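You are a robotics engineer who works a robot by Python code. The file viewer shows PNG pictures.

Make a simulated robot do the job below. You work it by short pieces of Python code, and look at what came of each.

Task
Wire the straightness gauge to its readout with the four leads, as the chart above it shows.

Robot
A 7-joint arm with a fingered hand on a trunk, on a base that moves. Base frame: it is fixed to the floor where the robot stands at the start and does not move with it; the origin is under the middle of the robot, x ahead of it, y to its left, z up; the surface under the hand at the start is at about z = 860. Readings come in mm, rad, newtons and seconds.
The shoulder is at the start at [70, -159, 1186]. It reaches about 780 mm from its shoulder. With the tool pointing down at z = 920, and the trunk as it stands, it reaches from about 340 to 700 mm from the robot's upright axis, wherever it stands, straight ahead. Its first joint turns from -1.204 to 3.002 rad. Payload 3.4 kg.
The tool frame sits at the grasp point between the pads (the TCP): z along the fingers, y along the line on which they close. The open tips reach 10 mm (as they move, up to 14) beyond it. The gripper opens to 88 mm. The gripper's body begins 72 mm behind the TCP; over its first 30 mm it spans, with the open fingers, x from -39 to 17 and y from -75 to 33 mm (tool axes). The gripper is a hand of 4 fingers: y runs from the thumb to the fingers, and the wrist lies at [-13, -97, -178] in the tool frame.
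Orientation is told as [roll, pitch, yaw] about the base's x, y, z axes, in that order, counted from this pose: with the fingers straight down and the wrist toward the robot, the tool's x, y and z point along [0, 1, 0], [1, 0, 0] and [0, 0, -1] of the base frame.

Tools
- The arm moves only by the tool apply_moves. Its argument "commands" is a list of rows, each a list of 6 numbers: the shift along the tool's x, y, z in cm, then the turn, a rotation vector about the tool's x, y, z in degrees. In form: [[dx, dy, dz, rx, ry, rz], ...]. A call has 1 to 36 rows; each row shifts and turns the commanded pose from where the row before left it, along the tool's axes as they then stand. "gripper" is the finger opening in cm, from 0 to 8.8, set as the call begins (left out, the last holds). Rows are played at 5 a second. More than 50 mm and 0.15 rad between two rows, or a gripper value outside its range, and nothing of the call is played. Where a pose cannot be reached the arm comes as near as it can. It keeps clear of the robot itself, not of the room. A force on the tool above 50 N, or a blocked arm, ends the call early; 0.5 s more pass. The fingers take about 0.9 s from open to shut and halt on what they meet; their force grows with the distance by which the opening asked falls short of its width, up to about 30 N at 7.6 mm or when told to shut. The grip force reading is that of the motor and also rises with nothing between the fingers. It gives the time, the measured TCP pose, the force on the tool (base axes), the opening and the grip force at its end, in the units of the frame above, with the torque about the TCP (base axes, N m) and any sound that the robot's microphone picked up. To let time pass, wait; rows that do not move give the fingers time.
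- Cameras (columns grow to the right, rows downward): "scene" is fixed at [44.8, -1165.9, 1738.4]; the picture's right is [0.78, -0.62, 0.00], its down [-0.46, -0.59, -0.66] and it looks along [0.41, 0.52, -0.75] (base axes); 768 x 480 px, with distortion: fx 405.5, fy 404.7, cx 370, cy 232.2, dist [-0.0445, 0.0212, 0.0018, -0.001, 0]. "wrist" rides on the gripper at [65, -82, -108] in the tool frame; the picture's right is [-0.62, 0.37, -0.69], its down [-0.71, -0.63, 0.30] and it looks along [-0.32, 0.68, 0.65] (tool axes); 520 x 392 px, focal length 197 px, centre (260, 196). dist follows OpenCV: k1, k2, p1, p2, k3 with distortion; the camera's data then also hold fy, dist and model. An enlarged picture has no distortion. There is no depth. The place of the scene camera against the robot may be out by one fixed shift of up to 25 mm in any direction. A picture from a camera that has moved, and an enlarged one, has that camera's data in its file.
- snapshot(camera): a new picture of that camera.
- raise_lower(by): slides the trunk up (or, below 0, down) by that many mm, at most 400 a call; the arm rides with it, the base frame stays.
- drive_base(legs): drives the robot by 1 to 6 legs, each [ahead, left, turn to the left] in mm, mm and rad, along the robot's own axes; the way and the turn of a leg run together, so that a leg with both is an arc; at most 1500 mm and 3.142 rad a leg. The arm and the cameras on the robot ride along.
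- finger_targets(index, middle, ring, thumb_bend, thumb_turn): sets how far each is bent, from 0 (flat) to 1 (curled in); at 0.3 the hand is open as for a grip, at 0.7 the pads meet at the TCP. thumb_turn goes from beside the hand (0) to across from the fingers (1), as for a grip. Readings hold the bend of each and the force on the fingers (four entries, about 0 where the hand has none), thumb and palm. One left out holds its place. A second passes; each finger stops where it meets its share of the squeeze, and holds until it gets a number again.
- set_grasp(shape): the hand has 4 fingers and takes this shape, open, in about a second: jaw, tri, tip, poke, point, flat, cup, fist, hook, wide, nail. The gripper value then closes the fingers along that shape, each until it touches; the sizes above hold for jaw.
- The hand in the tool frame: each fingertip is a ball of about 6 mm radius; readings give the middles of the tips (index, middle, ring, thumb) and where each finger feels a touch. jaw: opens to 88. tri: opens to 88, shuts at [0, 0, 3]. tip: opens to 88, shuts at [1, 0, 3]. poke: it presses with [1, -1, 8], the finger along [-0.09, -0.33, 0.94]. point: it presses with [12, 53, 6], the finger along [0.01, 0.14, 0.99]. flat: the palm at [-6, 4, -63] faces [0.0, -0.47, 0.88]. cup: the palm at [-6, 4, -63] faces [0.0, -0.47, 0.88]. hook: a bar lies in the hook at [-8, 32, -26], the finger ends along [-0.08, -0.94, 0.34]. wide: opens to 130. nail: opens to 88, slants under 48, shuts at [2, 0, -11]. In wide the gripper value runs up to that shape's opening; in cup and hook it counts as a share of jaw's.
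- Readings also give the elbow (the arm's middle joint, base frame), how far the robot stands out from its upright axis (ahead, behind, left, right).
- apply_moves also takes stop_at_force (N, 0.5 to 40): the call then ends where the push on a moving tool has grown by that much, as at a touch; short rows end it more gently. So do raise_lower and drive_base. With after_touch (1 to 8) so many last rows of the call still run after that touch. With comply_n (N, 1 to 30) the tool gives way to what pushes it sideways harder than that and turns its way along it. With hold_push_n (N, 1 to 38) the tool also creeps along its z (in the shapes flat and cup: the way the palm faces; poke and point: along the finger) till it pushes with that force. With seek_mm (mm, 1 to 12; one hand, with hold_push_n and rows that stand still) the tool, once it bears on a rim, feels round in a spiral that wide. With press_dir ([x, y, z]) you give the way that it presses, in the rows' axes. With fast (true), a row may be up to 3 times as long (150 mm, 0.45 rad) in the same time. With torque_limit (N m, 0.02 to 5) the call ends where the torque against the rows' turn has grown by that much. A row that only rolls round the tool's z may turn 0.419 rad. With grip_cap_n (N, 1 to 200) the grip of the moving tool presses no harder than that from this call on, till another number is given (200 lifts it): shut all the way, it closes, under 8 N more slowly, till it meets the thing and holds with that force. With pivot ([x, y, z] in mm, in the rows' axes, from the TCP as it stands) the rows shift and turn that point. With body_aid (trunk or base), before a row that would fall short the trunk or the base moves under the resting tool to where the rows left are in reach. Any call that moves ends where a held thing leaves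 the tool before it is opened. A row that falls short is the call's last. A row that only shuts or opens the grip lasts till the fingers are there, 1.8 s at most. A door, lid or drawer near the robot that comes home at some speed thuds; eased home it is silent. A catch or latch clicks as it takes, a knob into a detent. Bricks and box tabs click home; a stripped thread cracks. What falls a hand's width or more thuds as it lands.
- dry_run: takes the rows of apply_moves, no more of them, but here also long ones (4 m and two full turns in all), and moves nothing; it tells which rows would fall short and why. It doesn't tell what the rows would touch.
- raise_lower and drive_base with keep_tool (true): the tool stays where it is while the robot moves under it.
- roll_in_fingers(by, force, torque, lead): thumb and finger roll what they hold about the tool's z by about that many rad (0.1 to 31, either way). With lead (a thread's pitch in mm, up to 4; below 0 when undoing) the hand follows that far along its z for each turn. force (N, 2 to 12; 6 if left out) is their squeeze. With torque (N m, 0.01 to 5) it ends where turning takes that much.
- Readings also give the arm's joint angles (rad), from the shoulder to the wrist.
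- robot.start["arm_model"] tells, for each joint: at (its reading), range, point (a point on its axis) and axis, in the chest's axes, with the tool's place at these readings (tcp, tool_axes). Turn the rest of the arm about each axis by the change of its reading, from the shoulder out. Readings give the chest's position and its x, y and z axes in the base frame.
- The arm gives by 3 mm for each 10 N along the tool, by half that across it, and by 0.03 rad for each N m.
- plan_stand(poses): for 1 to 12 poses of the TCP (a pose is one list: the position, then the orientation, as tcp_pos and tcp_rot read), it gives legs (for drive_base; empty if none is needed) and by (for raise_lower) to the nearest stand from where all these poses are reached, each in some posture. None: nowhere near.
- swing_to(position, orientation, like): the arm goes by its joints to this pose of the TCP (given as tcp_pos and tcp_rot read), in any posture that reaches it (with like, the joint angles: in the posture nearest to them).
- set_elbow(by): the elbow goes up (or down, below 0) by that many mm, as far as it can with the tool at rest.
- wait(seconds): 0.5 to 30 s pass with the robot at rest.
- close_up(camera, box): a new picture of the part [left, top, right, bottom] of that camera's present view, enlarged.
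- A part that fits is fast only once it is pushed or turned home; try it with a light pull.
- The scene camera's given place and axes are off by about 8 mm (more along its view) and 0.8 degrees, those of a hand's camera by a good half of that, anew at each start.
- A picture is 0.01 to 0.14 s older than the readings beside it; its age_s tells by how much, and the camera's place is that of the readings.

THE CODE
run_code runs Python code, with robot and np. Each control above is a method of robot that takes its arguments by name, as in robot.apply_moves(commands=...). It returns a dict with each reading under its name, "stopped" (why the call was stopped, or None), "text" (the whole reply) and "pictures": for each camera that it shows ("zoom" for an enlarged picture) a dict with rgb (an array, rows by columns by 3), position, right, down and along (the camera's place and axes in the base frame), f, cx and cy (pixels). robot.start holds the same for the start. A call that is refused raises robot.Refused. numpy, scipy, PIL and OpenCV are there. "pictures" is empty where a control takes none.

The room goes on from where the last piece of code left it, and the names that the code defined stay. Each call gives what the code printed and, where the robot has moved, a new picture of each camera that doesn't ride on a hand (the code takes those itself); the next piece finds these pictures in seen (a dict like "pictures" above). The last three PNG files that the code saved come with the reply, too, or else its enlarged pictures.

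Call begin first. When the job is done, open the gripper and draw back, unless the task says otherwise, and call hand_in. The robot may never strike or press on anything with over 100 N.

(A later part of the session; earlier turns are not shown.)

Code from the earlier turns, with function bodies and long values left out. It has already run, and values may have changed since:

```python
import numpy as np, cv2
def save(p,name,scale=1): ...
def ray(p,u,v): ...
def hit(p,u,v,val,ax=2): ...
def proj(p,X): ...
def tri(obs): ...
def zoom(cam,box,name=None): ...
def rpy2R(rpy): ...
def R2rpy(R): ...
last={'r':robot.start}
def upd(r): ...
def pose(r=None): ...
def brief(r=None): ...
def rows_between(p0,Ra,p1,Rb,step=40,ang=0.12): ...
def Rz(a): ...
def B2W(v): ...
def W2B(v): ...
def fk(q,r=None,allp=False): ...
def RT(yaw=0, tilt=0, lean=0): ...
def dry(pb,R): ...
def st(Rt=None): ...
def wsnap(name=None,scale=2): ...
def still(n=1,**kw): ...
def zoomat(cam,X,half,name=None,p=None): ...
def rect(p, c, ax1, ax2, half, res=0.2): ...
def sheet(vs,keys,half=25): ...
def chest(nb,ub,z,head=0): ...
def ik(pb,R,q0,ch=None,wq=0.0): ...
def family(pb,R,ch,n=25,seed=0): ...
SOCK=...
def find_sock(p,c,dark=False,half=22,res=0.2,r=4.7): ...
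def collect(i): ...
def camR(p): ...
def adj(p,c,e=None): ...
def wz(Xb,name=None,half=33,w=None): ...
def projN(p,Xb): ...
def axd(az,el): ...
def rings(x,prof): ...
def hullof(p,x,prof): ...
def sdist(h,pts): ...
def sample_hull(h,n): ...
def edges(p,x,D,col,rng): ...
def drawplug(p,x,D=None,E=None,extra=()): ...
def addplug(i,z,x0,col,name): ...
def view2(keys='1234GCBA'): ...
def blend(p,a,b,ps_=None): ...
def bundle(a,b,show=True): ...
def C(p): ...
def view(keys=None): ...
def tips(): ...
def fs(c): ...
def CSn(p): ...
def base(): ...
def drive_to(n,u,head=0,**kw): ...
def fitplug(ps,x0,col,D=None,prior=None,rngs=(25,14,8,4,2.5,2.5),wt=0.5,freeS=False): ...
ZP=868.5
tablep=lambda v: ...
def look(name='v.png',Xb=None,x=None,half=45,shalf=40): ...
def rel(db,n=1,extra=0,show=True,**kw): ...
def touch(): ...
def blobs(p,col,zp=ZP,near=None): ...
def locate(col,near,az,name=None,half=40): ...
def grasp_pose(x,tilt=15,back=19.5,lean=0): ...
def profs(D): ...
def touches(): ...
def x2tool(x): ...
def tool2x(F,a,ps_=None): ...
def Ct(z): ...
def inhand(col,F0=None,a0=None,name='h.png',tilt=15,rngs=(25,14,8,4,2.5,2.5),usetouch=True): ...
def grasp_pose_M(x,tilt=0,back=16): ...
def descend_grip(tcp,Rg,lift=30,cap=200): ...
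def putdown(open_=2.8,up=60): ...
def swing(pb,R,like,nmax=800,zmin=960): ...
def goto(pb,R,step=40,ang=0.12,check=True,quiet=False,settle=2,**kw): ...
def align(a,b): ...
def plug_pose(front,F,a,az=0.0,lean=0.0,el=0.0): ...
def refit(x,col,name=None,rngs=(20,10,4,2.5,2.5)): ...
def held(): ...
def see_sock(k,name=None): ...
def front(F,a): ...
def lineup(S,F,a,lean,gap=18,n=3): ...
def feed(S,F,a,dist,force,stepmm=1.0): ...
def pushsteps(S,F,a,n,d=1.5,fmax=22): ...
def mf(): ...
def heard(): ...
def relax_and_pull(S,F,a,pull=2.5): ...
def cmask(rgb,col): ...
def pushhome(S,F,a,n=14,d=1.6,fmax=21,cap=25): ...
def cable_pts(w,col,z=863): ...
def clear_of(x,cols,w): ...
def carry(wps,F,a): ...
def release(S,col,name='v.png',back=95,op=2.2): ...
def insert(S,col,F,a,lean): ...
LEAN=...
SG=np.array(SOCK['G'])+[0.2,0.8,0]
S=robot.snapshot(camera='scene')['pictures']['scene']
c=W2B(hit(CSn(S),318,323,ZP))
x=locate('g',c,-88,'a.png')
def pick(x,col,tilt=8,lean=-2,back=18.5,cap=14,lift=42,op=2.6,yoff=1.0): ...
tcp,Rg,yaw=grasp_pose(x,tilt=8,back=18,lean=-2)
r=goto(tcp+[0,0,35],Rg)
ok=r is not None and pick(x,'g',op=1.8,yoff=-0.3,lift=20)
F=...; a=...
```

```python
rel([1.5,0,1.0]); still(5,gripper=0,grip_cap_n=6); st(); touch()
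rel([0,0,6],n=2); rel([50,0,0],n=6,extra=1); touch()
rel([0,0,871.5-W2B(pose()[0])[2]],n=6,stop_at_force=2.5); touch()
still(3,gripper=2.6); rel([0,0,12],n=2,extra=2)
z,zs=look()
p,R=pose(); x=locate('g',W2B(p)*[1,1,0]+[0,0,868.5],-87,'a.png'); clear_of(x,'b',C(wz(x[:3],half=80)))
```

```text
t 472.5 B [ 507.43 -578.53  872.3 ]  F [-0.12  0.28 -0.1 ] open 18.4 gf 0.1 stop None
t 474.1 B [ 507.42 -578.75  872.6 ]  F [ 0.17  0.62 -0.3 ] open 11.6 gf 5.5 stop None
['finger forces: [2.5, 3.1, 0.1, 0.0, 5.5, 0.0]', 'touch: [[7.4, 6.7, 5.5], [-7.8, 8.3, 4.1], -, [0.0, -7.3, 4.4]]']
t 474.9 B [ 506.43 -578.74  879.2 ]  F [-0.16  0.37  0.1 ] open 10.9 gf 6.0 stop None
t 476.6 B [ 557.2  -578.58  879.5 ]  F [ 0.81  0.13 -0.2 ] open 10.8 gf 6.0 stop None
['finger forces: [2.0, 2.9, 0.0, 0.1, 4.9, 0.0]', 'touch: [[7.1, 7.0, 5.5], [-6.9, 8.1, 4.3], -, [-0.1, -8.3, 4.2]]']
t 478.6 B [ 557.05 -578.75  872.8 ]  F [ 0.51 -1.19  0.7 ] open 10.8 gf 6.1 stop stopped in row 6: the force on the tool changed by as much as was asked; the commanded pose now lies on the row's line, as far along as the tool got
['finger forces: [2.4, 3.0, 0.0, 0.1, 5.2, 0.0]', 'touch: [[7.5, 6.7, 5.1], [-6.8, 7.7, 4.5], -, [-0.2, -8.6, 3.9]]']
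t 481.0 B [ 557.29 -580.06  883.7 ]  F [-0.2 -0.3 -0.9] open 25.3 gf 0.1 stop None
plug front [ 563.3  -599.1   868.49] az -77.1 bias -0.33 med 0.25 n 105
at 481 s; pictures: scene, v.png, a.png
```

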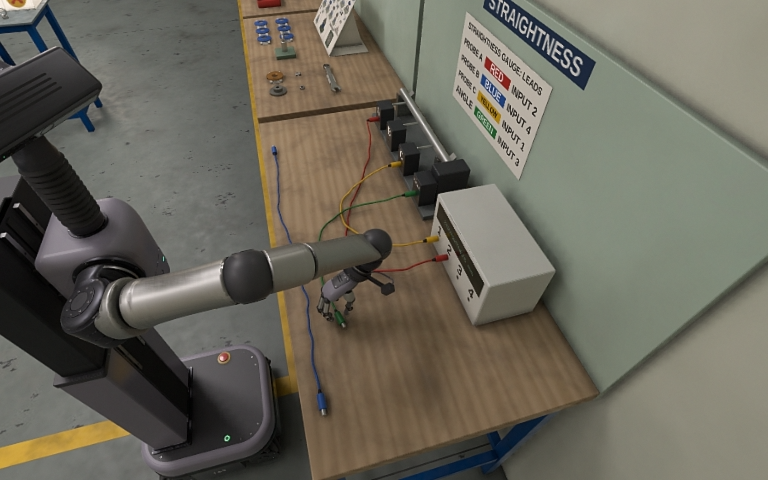

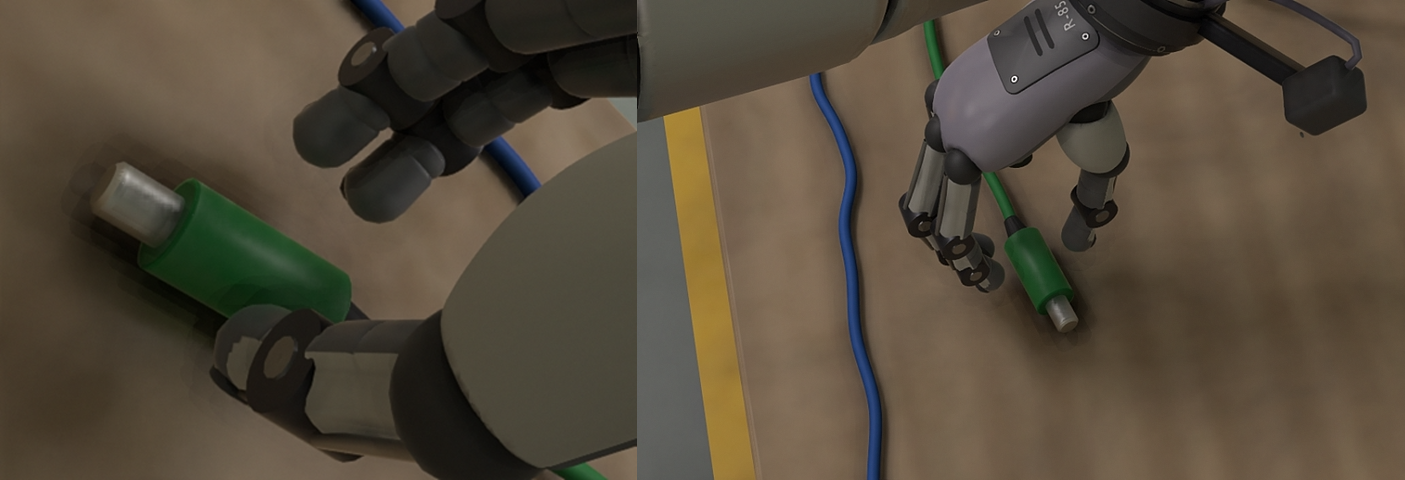

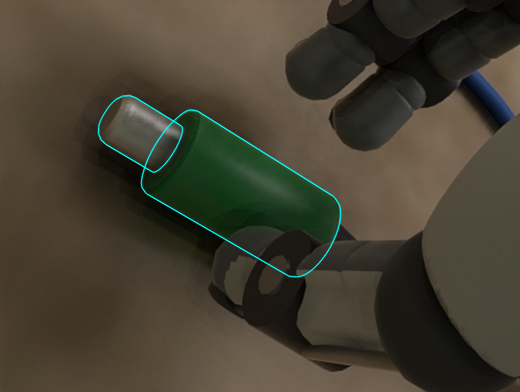

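```python
ok=pick(x,'g',op=2.6)
if ok:
    F,a=inhand('g',tilt=8); LEAN=15
    ok=carry([([630,-600,920],-50,3)],F,a)
if ok:
    drive_to(190,-400,keep_tool=True); st(); touch()
    ok=held() and carry([([710,-585,920],-20,10),(np.array(SOCK['3'])-[95,0,0],0,LEAN)],F,a)
if ok:
    see_sock('3','a.png'); see_sock('4'); F,a=inhand('g',F,a,rngs=(10,6,4,2.5,2.5))
    print(dry(*plug_pose(np.array(SOCK['3'])+[10,0,0],F,a,lean=LEAN)))
```

```text
t 482.0 B [ 558.76 -578.67  882.6 ] roterr(deg,B) [-0.06 -0.36 -0.16] F [ 0.43 -1.01 -1.2 ] open 25.3 gf 0.0 stop None
 refit [ 563.85 -597.57  868.49] az -76.8 bias -0.58 med 0.17 n 104
 plug in tool [17.37 -1.21 16.71] [ 0.99 -0.01  0.14]
t 484.4 B [ 558.01 -579.2   871.8 ]  F [-0.28 -0.12  0.5 ] open 25.9 gf 0.0 stop stopped in row 8: the force on the tool changed by as much as was asked; the commanded pose now lies on the row's line, as far along as the tool got
['finger forces: [0.0, 0.1, 0.1, 0.0, 0.1, 0.1]']
 tips z [870.7  868.31 868.66]
['finger forces: [2.9, 4.0, 0.0, 0.0, 6.4, 0.0]', 'touch: [[6.9, 7.8, 2.5], [-7.4, 7.5, 3.5], -, [0.2, -8.3, 2.9]]']
t 487.1 B [ 558.01 -579.2   871.7 ]  F [-0.37 -0.16  0.5 ] open 11.0 gf 14.0 stop None
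t 488.5 B [ 559.73 -580.42  914.3 ]  F [ 1.51 -0.22 -0.9 ] open 10.5 gf 13.8 stop None
['finger forces: [6.8, 6.9, 0.0, 0.1, 13.5, 0.1]', 'touch: [[8.1, 8.8, 3.0], [-7.1, 7.2, 2.2], -, [0.7, -6.9, 3.6]]']
in hand: front [18.76  0.87  5.4 ] axis [0.99 0.   0.14] pitch 7.9 yaw 0.3 foot [-0.38  0.78  2.74] bias -0.46 med 0.24 n 85 33
  bench: front [ 563.09 -599.48  911.56] az -77.5 el 0.0
t 490.4 B [ 616.96 -583.91  922.5 ] roterr(deg,B) [-0.22 -0.08  0.05] F [-0.24  0.55 -0.3 ] open 10.5 gf 14.5 stop None
['finger forces: [6.7, 6.8, 0.0, 0.1, 13.5, 0.0]', 'touch: [[8.3, 9.1, 3.8], [-6.4, 8.4, 3.1], -, [0.0, -6.7, 3.2]]']
[1.993, 0.141, 0.668, 1.019, 2.196, 1.763, -0.129]
base [ 188.34 -397.1     0.  ] stop None
t 493.6 B [ 613.49 -584.2   922.6 ]  F [ 0.15 -1.35 -0.6 ] open 10.6 gf 13.9 stop None
['finger forces: [6.4, 7.1, 0.0, 0.0, 13.5, 0.1]', 'touch: [[7.8, 7.6, 3.9], [-7.1, 7.5, 3.3], -, [0.0, -8.0, 2.4]]']
t 495.4 B [ 691.  -579.4  921.9] roterr(deg,B) [0.   0.11 0.16] F [-0.17  0.14 -0.7 ] open 10.6 gf 14.1 stop None
t 496.7 B [ 743.58 -571.06  913.9 ] roterr(deg,B) [-0.16  0.12 -0.52] F [ 0.08 -0.18 -0.1 ] open 10.6 gf 14.0 stop None
['finger forces: [6.4, 7.1, 0.1, 0.0, 13.4, 0.0]', 'touch: [[8.5, 8.2, 2.1], [-7.2, 8.1, 2.7], -, [-0.6, -8.3, 3.6]]']
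[2.18, 0.475, 0.695, 1.541, 1.803, 1.292, -0.691]
socket 3 score 0.99 on panel [0.  0.2 1. ] at known z [ 0.39 -0.16  0.  ] r 5.1
socket 4 score 0.99 on panel [0.  0.8 1.4] at known z [ 0.55 -0.31  0.  ] r 5.1
in hand: front [18.68  0.61  5.64] axis [0.99 0.02 0.15] pitch 8.4 yaw 1.2 foot [-0.42  0.21  2.83] bias -0.35 med 0.23 n 88 20
  bench: front [ 762.85 -570.91  910.81] az -1.2 el -0.8
every row is in reach
fingertips at the last pose, as now bent (base frame): [[559.0, -871.0, 909.0], [545.0, -865.0, 906.0], [524.0, -857.0, 963.0], [560.0, -847.0, 913.0]]
at 497 s; pictures: scene, p.png, a.png, h.png
```

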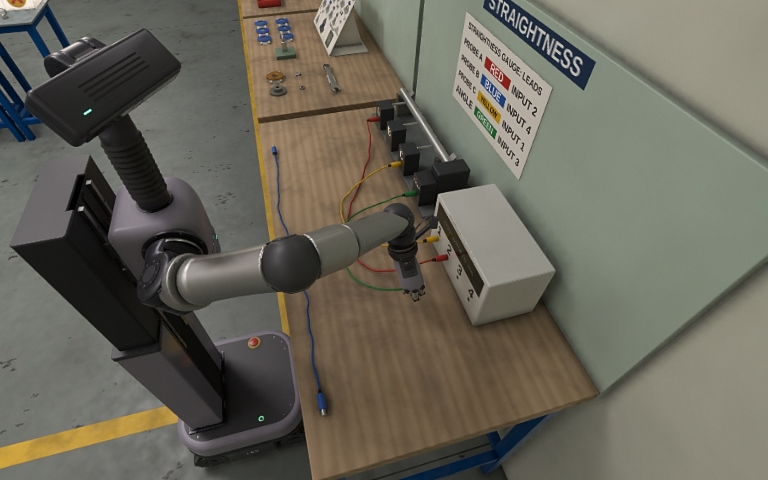

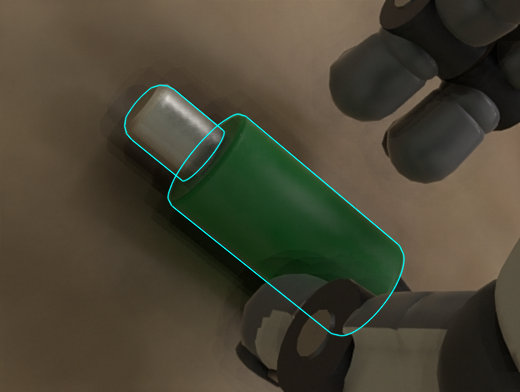

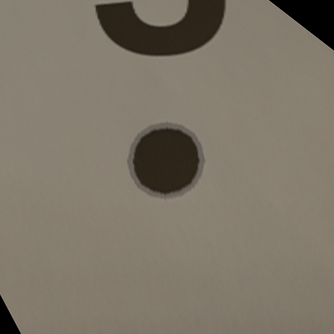

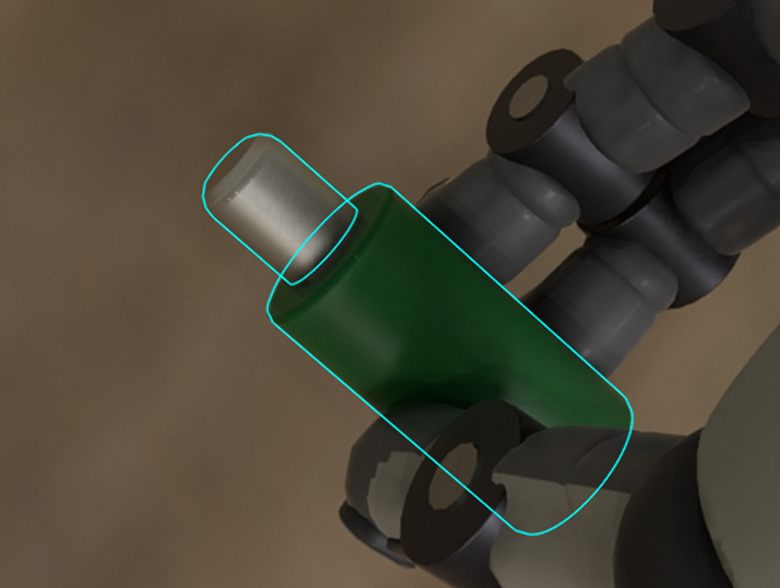

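```python
S3=np.array(SOCK['3'])+[0.2,-0.1,0]
print(insert(S3,'g',F,a,LEAN))
```

```text
t 497.8 B [ 789.48 -569.72  914.3 ] roterr(deg,B) [ 0.13 -0.18  0.5 ] F [-0.08  0.18 -0.3 ] open 10.6 gf 14.3 stop None
in hand: front [18.78  1.03  5.16] axis [1.   0.02 0.1 ] pitch 5.5 yaw 1.0 foot [-0.33  0.71  3.32] bias -0.37 med 0.32 n 88 15
  bench: front [ 808.84 -569.48  911.91] az 0.1 el 3.0
 err [0.8  0.78 2.72] az,el [-0.24  0.11]
 err [ 1.04 -1.34 -0.76] az,el [-0.11  0.05]
 err [ 0.27  0.18 -0.36] az,el [-0.11  0.05]
front-socket [-7.82 -0.74  1.08] F [-1.72 -1.07 -1.4 ] open 10.5 stop stopped in row 14: the force on the tool changed by as much as was asked; the commanded pose now lies on the row's line, as far along as the tool got
['finger forces: [6.7, 7.8, 0.1, 0.0, 13.5, 0.0]', 'touch: [[8.2, 7.7, 2.8], [-7.4, 8.4, 2.8], -, [0.1, -7.9, 2.7]]']
[]
0 front [-5.47 -1.15  0.08] F [-3.57 -0.2  -0.9 ] open 8.8 [[7.2, 8.1, 2.7], [-3.5, 7.7, 2.7], None, [0.4, -8.5, 3.1]] [] None
1 front [-6.35 -2.36 -0.02] F [-4.35 -0.41 -0.19] open 8.9 [[8.3, 7.5, 3.0], [-4.9, 7.7, 3.0], None, [0.8, -7.7, 2.3]] [] None
2 front [-5.48 -2.15  1.08] F [-6.79 -0.76 -0.34] open 8.2 [[8.1, 7.9, 3.5], [-4.1, 8.2, 2.8], None, [0.7, -8.1, 2.1]] [] None
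3 front [-2.1  -1.57  1.66] F [-6.22  1.36  0.99] open 8.4 [[7.8, 8.3, 3.3], [-8.9, 8.5, 3.3], None, [0.0, -8.1, 2.3]] [] None
4 front [-1.83 -0.91  1.96] F [-7.36  0.21  0.11] open 9.1 [[8.5, 7.4, 4.3], [-11.3, 7.0, 3.5], None, [-1.4, -7.6, 2.9]] [] None
5 front [-1.66 -0.82  1.62] F [-8.95  0.18  0.3 ] open 9.2 [[6.7, 8.1, 4.0], [-12.7, 7.2, 3.5], None, [-1.2, -7.6, 1.8]] [] None
6 front [-0.21 -1.45  0.62] F [-12.42  -0.99   0.1 ] open 8.5 [[5.8, 8.1, 3.4], [-8.7, 7.6, 2.6], None, [-1.7, -7.7, 2.0]] [] None
7 front [ 2.63 -1.23  1.74] F [-9.19 -1.18 -0.18] open 8.4 [[5.8, 7.8, 3.9], [-9.1, 7.2, 3.7], None, [-1.8, -8.7, 2.4]] ['heard: snap'] None
  pull: front [ 1.68 -1.5   0.68] F [-3.97 -0.48  0.55] []
  pull: front [ 2.7  -0.81  2.02] F [0.14 0.61 0.23] []
  pull: front [ 2.48 -0.8   1.92] F [2.21 0.99 0.77] []
  pull: front [ 1.09 -0.71  1.36] F [ 0.79 -1.28 -1.18] []
  pull: front [-2.44 -1.34  0.16] F [ 1.64 -0.38  0.69] []
  pull: front [-2.42 -1.11  0.22] F [ 1.63 -1.52 -0.02] []
  pull: front [-0.54 -1.12  1.43] F [ 4.59 -0.13  0.37] []
t 524.0 B [ 838.13 -570.46  913.6 ]  F [-0.62  0.17 -0.6 ] open 22.3 gf 0.1 stop None
['finger forces: [0.0, 0.1, 0.0, 0.0, 0.1, 0.0]']
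[]
t 525.7 B [ 833.49 -572.57  944.  ]  F [-0.75 -0.54  0.4 ] open 22.2 gf 0.0 stop None
['finger forces: [0.0, 0.1, 0.0, 0.0, 0.1, 0.1]']
t 526.9 B [ 738.79 -571.05  952.  ]  F [-0.45  0.03 -0.2 ] open 22.2 gf 0.1 stop None
seated: front-socket [-0.83  0.73 -0.  ] az,el [1.1  0.05] med 0.25 145
True
at 527 s; pictures: scene, h.png, v.png
```

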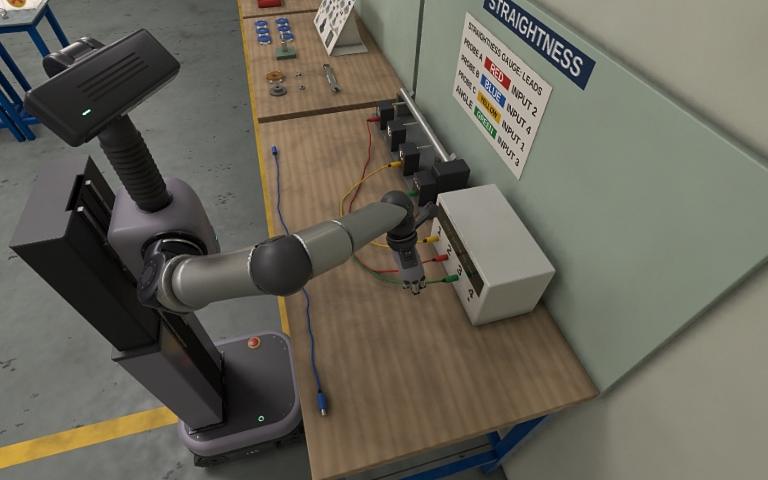

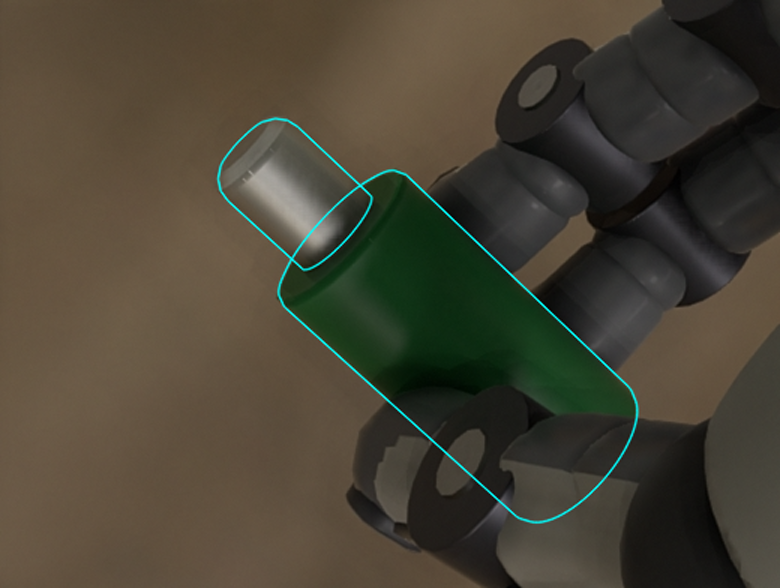

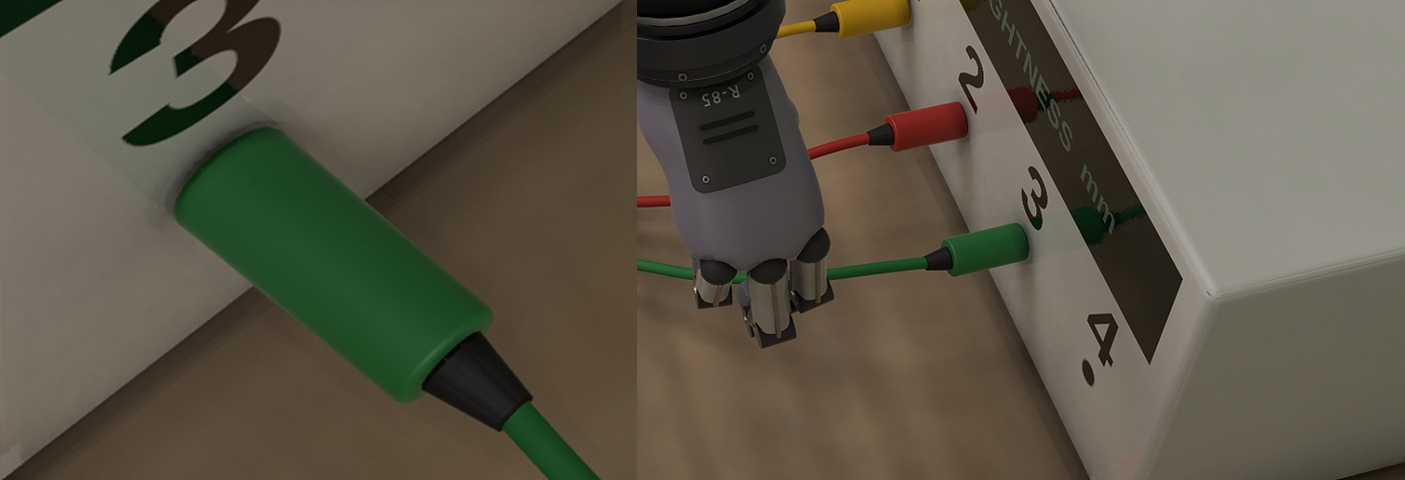

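```python
goto([640,-570,1000],RT(-125,8))
drive_to(135,-580); st()
c=np.array([484,-767,868.5])
goto(c+[-20,-10,60],RT(-178,8),gripper=2.6); print(last['r']['joint angles'],last['r']['elbow'])
x=locate('b',c,-90,'a.png')
tcp,Rg,yaw=grasp_pose(x,tilt=8,back=18,lean=-2); print(yaw)
r=goto(tcp+[0,0,35],Rg); print(last['r']['joint angles'])
ok=r is not None and pick(x,'b',op=2.6,lift=16)
if ok: F,a=inhand('b',tilt=8)
```

```text
t 528.6 B [ 639.36 -570.68  999.8 ] roterr(deg,B) [0.2  0.18 0.27] F [-0.3  -0.56 -0.4 ] open 22.2 gf 0.0 stop None
base [ 130.94 -589.18   -0.  ] stop None
t 530.5 B [ 586.15 -759.88 1001.  ]  F [-0.64 -0.28  0.2 ] open 22.2 gf 0.1 stop None
t 533.4 B [ 464.5 -774.4  928.2] roterr(deg,B) [ 0.1  -0.17  0.03] F [-0.42  0.47  0.3 ] open 25.1 gf 0.1 stop None
[2.47, 0.597, 0.468, 2.007, 2.489, 1.504, 0.689] [-11.6, -968.1, 1265.1]
plug front [ 482.18 -779.46  868.5 ] az -89.9 bias -0.33 med 0.15 n 137
-179.93328270980783
t 534.2 B [ 481.7  -762.76  905.  ] roterr(deg,B) [-0.02  0.12 -0.21] F [-0.26  0.1  -0.6 ] open 25.1 gf 0.0 stop None
[2.334, 0.524, 0.496, 1.883, 2.524, 1.496, 0.681]
t 535.7 B [ 482.94 -760.82  881.7 ] roterr(deg,B) [-0.19  0.12 -0.09] F [-0.28 -0.12  0.4 ] open 25.1 gf 0.0 stop None
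 refit [ 481.4  -780.42  868.52] az -90.3 bias 0.1 med 0.21 n 100
t 536.4 B [ 480.32 -762.59  878.7 ] roterr(deg,B) [-0.19  0.12  0.32] F [ 0.66 -0.26 -1.2 ] open 25.1 gf 0.0 stop None
 refit [ 483.25 -781.39  868.48] az -90.4 bias -0.5 med 0.28 n 65
t 537.1 B [ 481.36 -760.95  883.5 ] roterr(deg,B) [ 0.15 -0.45 -0.18] F [-0.33 -0.25  0.  ] open 25.1 gf 0.0 stop None
 refit [ 480.74 -778.68  868.52] az -90.5 bias 0.18 med 0.32 n 97
 plug in tool [15.52  0.03 17.27] [ 0.99 -0.    0.14]
t 539.5 B [ 481.45 -760.91  869.9 ]  F [ 0.26  0.66 -0.2 ] open 25.9 gf 0.1 stop stopped in row 8: the force on the tool changed by as much as was asked; the commanded pose now lies on the row's line, as far along as the tool got
['finger forces: [0.0, 0.0, 0.0, 0.0, 0.0, 0.0]']
 tips z [869.07 867.11 866.58]
['finger forces: [2.4, 3.8, 0.0, 0.0, 5.6, 0.0]', 'touch: [[8.0, 7.0, 4.0], [-8.5, 8.0, 3.6], -, [-0.1, -8.0, 2.4]]']
t 542.2 B [ 481.54 -760.87  869.9 ]  F [ 0.79 -1.08  0.  ] open 11.9 gf 14.2 stop None
t 543.2 B [ 482.04 -760.77  887.3 ]  F [ 0.42  0.29 -0.1 ] open 11.7 gf 13.7 stop None
['finger forces: [6.2, 7.4, 0.0, 0.1, 13.5, 0.0]', 'touch: [[6.9, 8.6, 3.0], [-7.1, 8.0, 3.2], -, [-0.6, -8.0, 2.6]]']
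in hand: front [15.27  1.69  5.68] axis [0.98 0.08 0.19] pitch 11.2 yaw 4.8 foot [-0.54  0.35  2.55] bias -0.31 med 0.29 n 80 31
  bench: front [ 480.08 -776.64  883.76] az -95.5 el -3.4
at 543 s; pictures: scene, a.png, p.png, h.png
```

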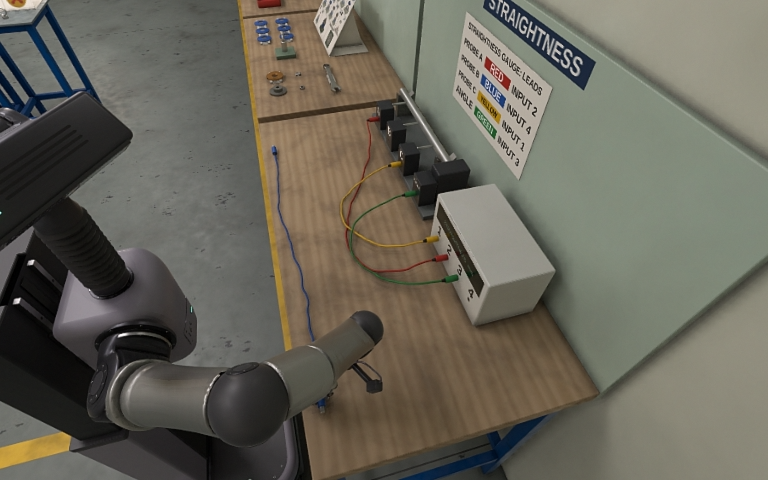

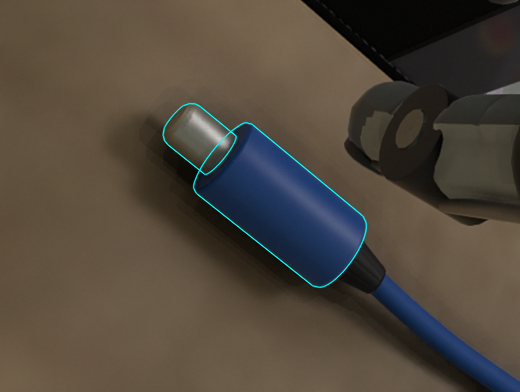

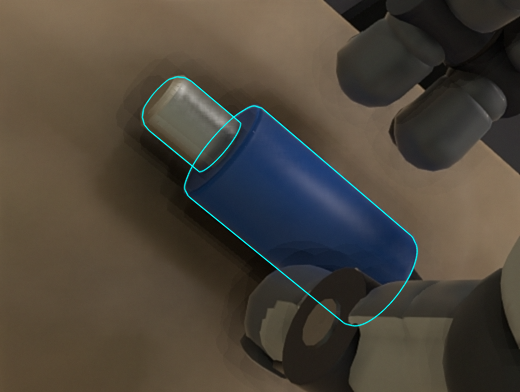

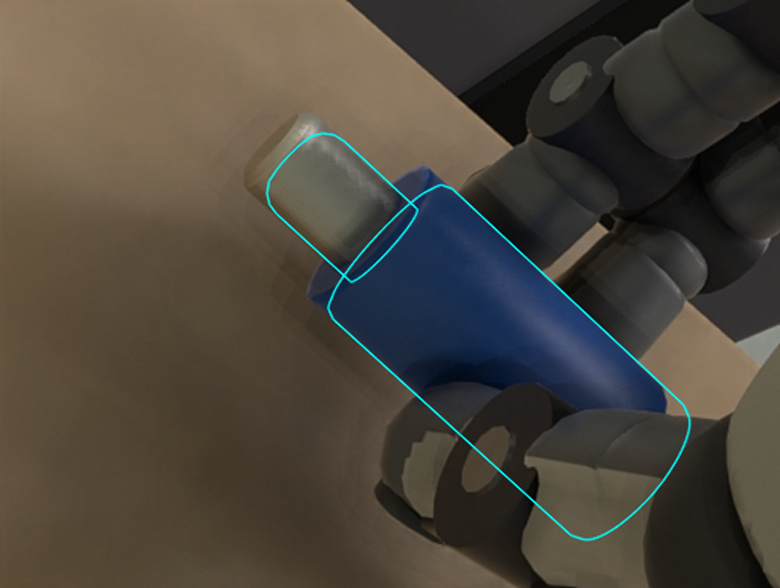

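```python
FN=np.array([18.2,0.4,5.4]); AN=np.array([np.cos(np.radians(8)),0.01,np.sin(np.radians(8))]); AN/=np.linalg.norm(AN)
F,a=inhand('b',FN,AN,rngs=(10,6,4,4,2.5,2.5))
ok=carry([([560,-790,882],-82,-2),([640,-790,882],-72,-2)],F,a)
def putdown(op=2.6,up=60):
    for it in range(4):
        rel([0,0,869.5-W2B(pose()[0])[2]],n=8,stop_at_force=2.5)
        if W2B(pose()[0])[2]<872.6: break
    still(3,gripper=0,grip_cap_n=3); still(4,gripper=op); rel([0,0,up],n=4)
if ok: putdown()
```

```text
in hand: front [18.06  1.12  5.17] axis [0.99 0.03 0.13] pitch 7.3 yaw 1.7 foot [-0.38  0.58  2.81] bias -0.48 med 0.21 n 78 30
  bench: front [ 480.65 -779.35  884.62] az -92.3 el 0.4
t 544.8 B [ 558.58 -771.19  884.4 ] roterr(deg,B) [-0.03  0.41  0.06] F [ 0.12 -0.28 -0.7 ] open 10.3 gf 13.9 stop None
t 546.4 B [ 634.76 -772.18  884.1 ] roterr(deg,B) [ 0.06 -0.22  0.2 ] F [-0.28 -0.12  0.5 ] open 10.3 gf 14.0 stop None
['finger forces: [6.1, 7.3, 0.1, 0.1, 13.4, 0.0]', 'touch: [[5.9, 7.7, 3.2], [-7.0, 7.6, 3.2], -, [-0.6, -8.1, 2.6]]']
[1.958, 0.25, 0.593, 1.103, 2.353, 1.763, 0.136]
t 548.9 B [ 634.53 -773.15  871.3 ]  F [-0.03 -0.45  0.4 ] open 10.3 gf 13.6 stop stopped in row 8: the force on the tool changed by as much as was asked; the commanded pose now lies on the row's line, as far along as the tool got
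t 553.0 B [ 633.67 -772.43  931.7 ]  F [-0.36  0.83  0.3 ] open 23.7 gf 0.1 stop None
at 553 s; pictures: scene, h.png
```

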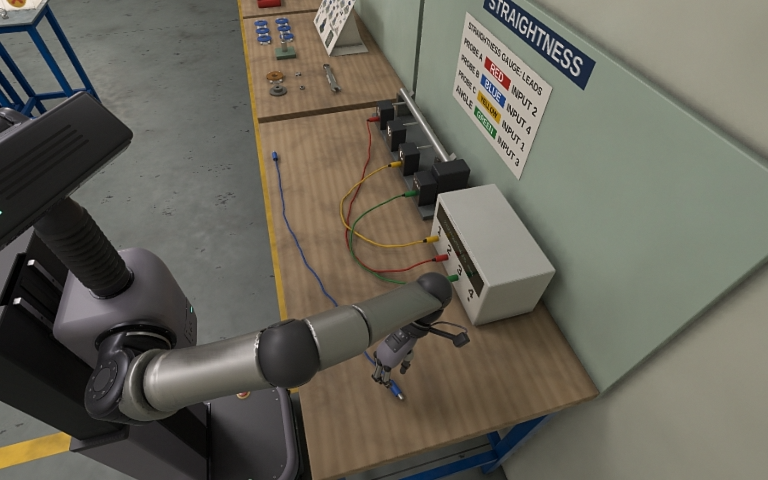

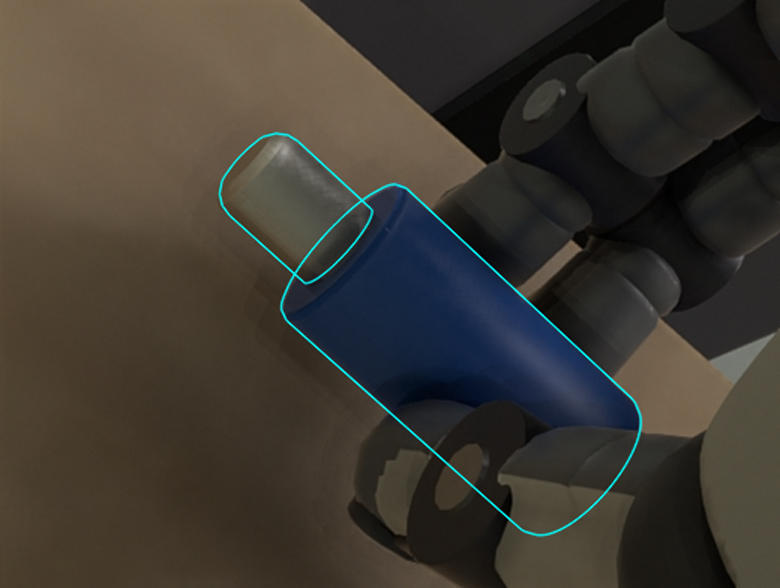

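```python
goto([630,-740,1000],RT(-120,8)); goto([630,-660,1000],RT(-45,8)); print(last['r']['joint angles'])
S=robot.snapshot(camera='scene')['pictures']['scene']; c=W2B(hit(CSn(S),275,156,ZP)); print(c)
drive_to(-40,120); st()
goto(c+[5,-10,80],RT(-30,8)); print(last['r']['joint angles'],last['r']['elbow'])
r=upd(robot.set_elbow(by=1190-last['r']['elbow'][2])); print(r['joint angles'],r['elbow'])
x=locate('b',c,90,'a.png')
tcp,Rg,yaw=grasp_pose(x,tilt=8,back=18,lean=-2); print(yaw)
r=goto(tcp+[0,0,35],Rg,gripper=2.6); print(last['r']['joint angles'])
w=wsnap('w.png')
```

```text
t 554.8 B [ 631.97 -739.09 1000.9 ] roterr(deg,B) [0.1  0.05 0.02] F [-0.3  0.2 -0.1] open 23.7 gf 0.1 stop None
t 557.6 B [ 630.74 -661.03  999.9 ] roterr(deg,B) [-0.07  0.31  0.02] F [ 0.6   0.37 -0.6 ] open 23.7 gf 0.0 stop None
[2.44, 0.447, 0.86, 1.969, 1.567, 1.297, -0.986]
[477.16  66.34 868.5 ]
base [-39.52 131.7   -0.01] stop None
t 561.7 B [459.54  53.22 999.7 ]  F [ 0.05  0.13 -0.3 ] open 23.7 gf 0.0 stop None
t 562.9 B [482.49  55.03 947.4 ] roterr(deg,B) [-0.29  0.03  0.09] F [ 0.   0.  -0.9] open 23.7 gf 0.0 stop None
[2.327, 0.489, 0.791, 1.976, 1.349, 1.075, -1.121] [158.5, -222.0, 1253.7]
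[2.079, 0.644, 1.089, 1.976, 1.204, 1.316, -1.203] [157.5, -260.3, 1198.6]
plug front [477.08  88.98 868.5 ] az 90.9 bias -0.31 med 0.18 n 125
0.872301419820019
t 565.3 B [475.72  71.28 906.9 ] roterr(deg,B) [-0.09 -0.06 -0.07] F [0.43 0.51 0.4 ] open 23.7 gf 0.0 stop None
[1.995, 0.775, 1.028, 2.049, 1.018, 0.93, -1.599]
at 565 s; pictures: scene, a.png, w.png
```

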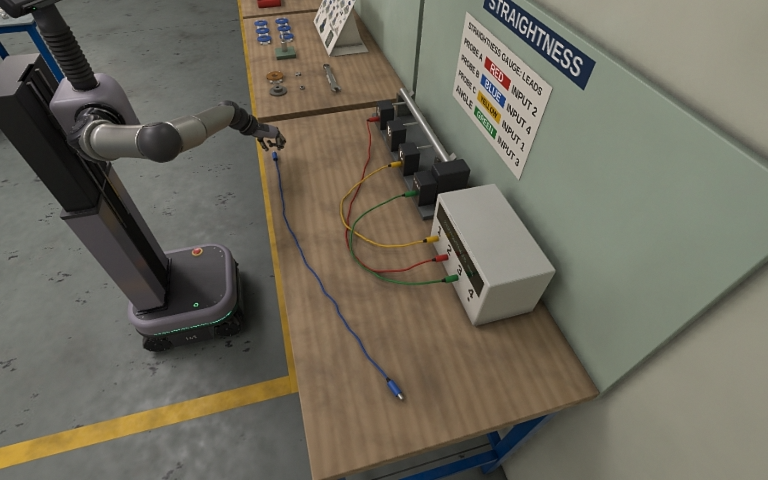

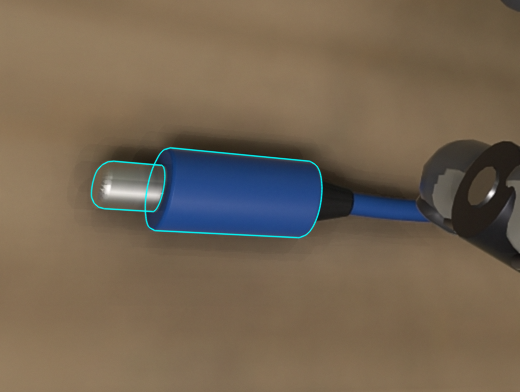

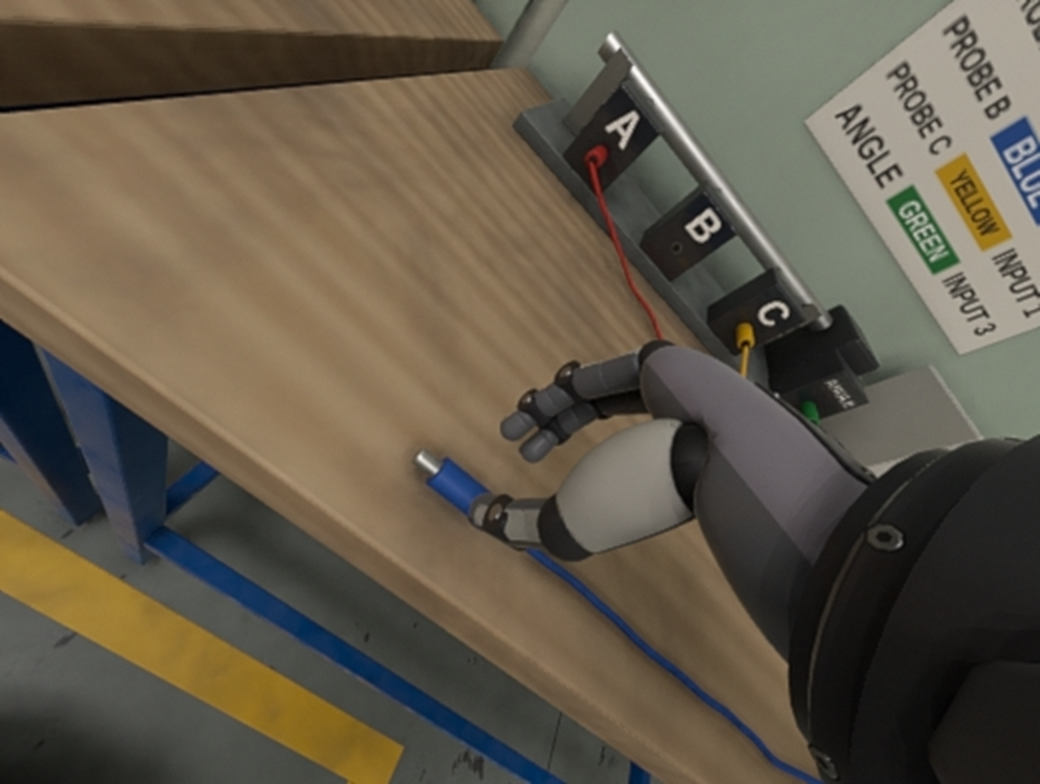

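```python
ok=pick(x,'b',op=2.6)
if ok:
    F,a=inhand('b',FN,AN,rngs=(12,6,4,4,2.5,2.5)); LEAN=10
    ok=carry([([590,80,920],65,0)],F,a)
if ok:
    drive_to(130,160,keep_tool=True); st(); touch()
    ok=held() and carry([([720,60,928],25,5)],F,a)
if ok:
    drive_to(190,190,keep_tool=True); st(); touch()
    ok=held() and carry([(np.array(SOCK['B'])-[95,0,-6],0,LEAN)],F,a)
if ok:
    see_sock('B','a.png'); F,a=inhand('b',F,a,rngs=(10,6,4,2.5,2.5))
    print(dry(*plug_pose(np.array(SOCK['B'])+[10,0,0],F,a,lean=LEAN)))
```

```text
t 566.9 B [479.05  70.64 880.5 ] roterr(deg,B) [-0.09 -0.18 -0.13] F [-1.14 -0.38  0.1 ] open 23.7 gf 0.0 stop None
 refit [476.13  90.71 868.48] az 90.6 bias -0.7 med 0.29 n 64
t 567.6 B [477.76  71.61 882.1 ] roterr(deg,B) [0.53 0.34 0.25] F [ 0.88 -0.27 -0.5 ] open 23.7 gf 0.1 stop None
 refit [477.05  89.7  868.5 ] az 90.8 bias -0.83 med 0.18 n 89
 plug in tool [15.88 -0.85 16.12] [0.99 0.   0.15]
t 570.0 B [477.21  72.89 871.1 ]  F [ 0.72 -0.67 -0.1 ] open 27.0 gf 0.0 stop stopped in row 8: the force on the tool changed by as much as was asked; the commanded pose now lies on the row's line, as far along as the tool got
['finger forces: [0.0, 0.1, 0.1, 0.0, 0.0, 0.0]']
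 tips z [870.18 867.31 868.12]
['finger forces: [3.2, 2.7, 0.1, 0.0, 5.8, 0.0]', 'touch: [[6.9, 6.0, 3.8], [-7.1, 6.4, 3.0], -, [0.2, -9.4, 3.3]]']
t 572.7 B [477.34  72.84 871.1 ]  F [-0.32 -0.03 -0.3 ] open 9.6 gf 14.0 stop None
t 574.2 B [477.34  71.32 912.9 ]  F [-0.75  0.22  0.8 ] open 9.3 gf 14.1 stop None
['finger forces: [7.4, 6.6, 0.0, 0.0, 13.7, 0.0]', 'touch: [[6.7, 7.4, 4.2], [-8.5, 7.0, 3.1], -, [0.2, -9.1, 2.6]]']
in hand: front [15.86 -0.73  6.46] axis [0.98 0.   0.18] pitch 10.5 yaw 0.0 foot [-0.63 -0.73  3.4 ] bias -0.45 med 0.22 n 73 34
  bench: front [476.53  87.96 908.87] az 90.7 el -1.9
t 575.9 B [583.87  66.06 923.1 ] roterr(deg,B) [-0.39  0.37 -0.15] F [-0.08 -0.58 -1.3 ] open 9.3 gf 14.3 stop None
['finger forces: [7.2, 6.5, 0.0, 0.0, 13.7, 0.0]', 'touch: [[7.4, 6.7, 3.9], [-7.2, 6.8, 3.1], -, [0.2, -9.5, 3.1]]']
[1.913, 0.485, 1.093, 1.518, 1.216, 1.07, -1.468]
base [134.44 160.76  -0.  ] stop None
t 580.1 B [584.36  65.18 922.4 ]  F [0.38 0.38 0.7 ] open 8.7 gf 13.6 stop None
['finger forces: [6.8, 7.0, 0.1, 0.1, 13.8, 0.0]', 'touch: [[7.9, 7.1, 3.6], [-7.6, 7.6, 2.7], -, [-0.3, -9.9, 2.8]]']
t 582.6 B [704.61  53.09 932.7 ] roterr(deg,B) [-0.09 -0.11 -0.09] F [ 0.17 -0.14 -0.6 ] open 8.7 gf 14.0 stop None
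['finger forces: [6.7, 7.1, 0.1, 0.0, 13.8, 0.0]', 'touch: [[6.4, 6.8, 3.3], [-6.8, 6.9, 3.5], -, [0.9, -8.7, 3.1]]']
[1.979, 0.497, 1.075, 1.609, 1.363, 1.473, -0.857]
base [186.38 186.79   0.  ] stop None
t 584.7 B [705.07  49.48 932.4 ]  F [-0.33 -1.01  0.1 ] open 8.7 gf 14.5 stop None
['finger forces: [6.8, 7.1, 0.1, 0.0, 13.8, 0.0]', 'touch: [[6.7, 6.8, 4.3], [-7.3, 6.8, 2.5], -, [1.3, -8.9, 2.9]]']
t 586.3 B [742.67  10.13 919.9 ] roterr(deg,B) [-0.09  0.11  0.24] F [0.55 0.24 0.7 ] open 8.7 gf 14.1 stop None
['finger forces: [6.7, 7.1, 0.0, 0.0, 13.7, 0.1]', 'touch: [[7.6, 5.9, 4.0], [-7.5, 7.0, 3.0], -, [0.9, -8.9, 3.1]]']
[1.965, 0.642, 1.056, 1.602, 1.457, 1.574, -0.607]
socket B score 0.93 on panel [0.  0.2 1.8] at known z [ 0.75 -0.59  0.  ] r 4.9
in hand: front [16.51 -1.31  6.46] axis [ 0.98 -0.01  0.18] pitch 10.6 yaw -0.8 foot [-0.62 -1.07  3.27] bias -0.36 med 0.18 n 48 29
  bench: front [760.07  12.12 916.81] az 1.2 el -0.0
every row is in reach
fingertips at the last pose, as now bent (base frame): [[786.0, -340.0, 910.0], [773.0, -334.0, 908.0], [753.0, -320.0, 964.0], [790.0, -316.0, 913.0]]
at 586 s; pictures: scene, p.png, a.png, h.png
```

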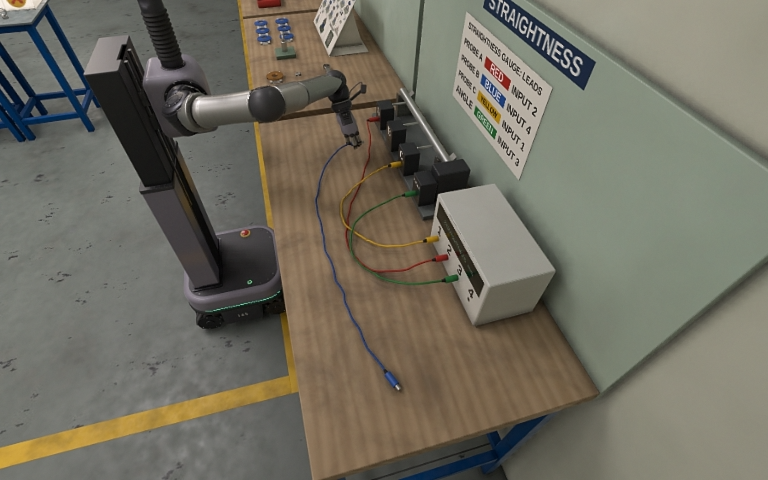

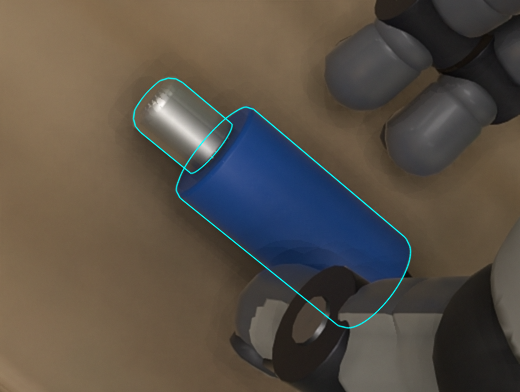

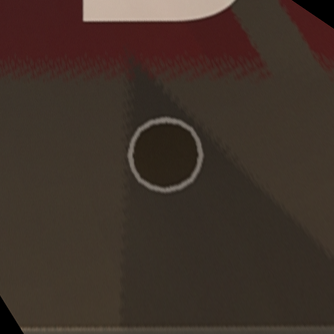

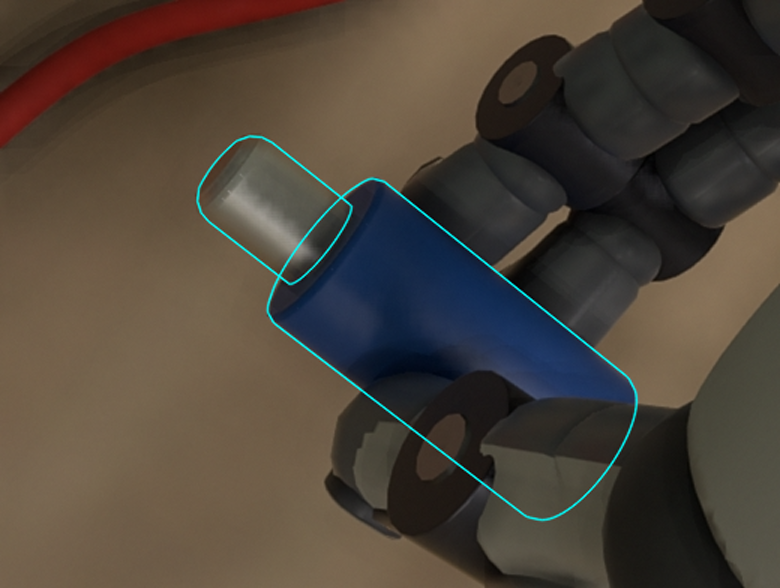

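```python
SB=np.array(SOCK['B'])+[0.3,-0.4,0]
print(insert(SB,'b',F,a,LEAN))
```

```text
t 587.7 B [788.47   8.16 913.6 ] roterr(deg,B) [-0.09 -0.22  0.  ] F [-0.26  0.87  0.1 ] open 8.7 gf 14.2 stop None
in hand: front [16.38 -0.99  6.94] axis [ 0.98 -0.    0.2 ] pitch 11.6 yaw -0.2 foot [-0.71 -0.95  3.43] bias -0.37 med 0.2 n 56 14
  bench: front [805.87   9.62 910.03] az -0.3 el -0.9
 err [0.9  1.35 1.69] az,el [-0.06 -0.34]
 err [ 0.31 -1.07  0.56] az,el [-0.08 -0.23]
 err [-1.7   1.33 -0.94] az,el [-0.08 -0.23]
front-socket [-9.81  1.56  1.14] F [-1.25  0.12 -0.5 ] open 9.6 stop stopped in row 12: the force on the tool changed by as much as was asked; the commanded pose now lies on the row's line, as far along as the tool got
['finger forces: [7.1, 6.3, 0.1, 0.0, 13.4, 0.0]', 'touch: [[6.4, 6.1, 3.5], [-7.5, 6.5, 3.2], -, [0.7, -9.4, 3.0]]']
[]
not entered
False
at 595 s; pictures: scene, h.png
```

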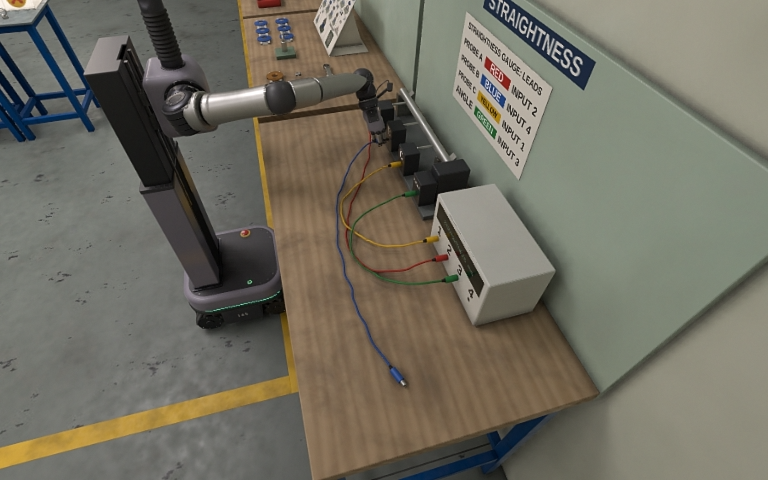

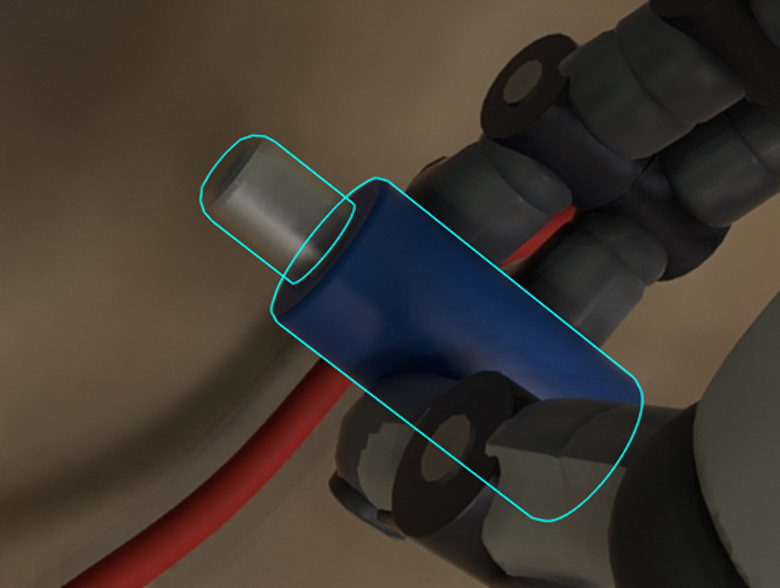

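```python
F,a=last['Fa']
rel([-4,-1.5,-0.8],n=1,extra=2,show=False); print(front(F,a)[:3]-SB,mf())
r=feed(SB,F,a,11,4)
z,zs=look(Xb=SB-[10,0,0],shalf=40)
```

```text
[-12.57   0.39   0.44] [-0.29  0.01 -0.02]
front-socket [-4.41 -1.12 -0.16] F [-0.47  1.1   0.1 ] open 9.7 stop stopped in row 11: the force on the tool changed by as much as was asked; the commanded pose now lies on the row's line, as far along as the tool got
['finger forces: [6.7, 6.5, 0.0, 0.0, 13.0, 0.0]', 'touch: [[6.8, 6.3, 3.4], [-8.1, 5.7, 2.7], -, [-0.2, -9.4, 3.2]]']
[]
at 599 s; pictures: scene, v.png
```

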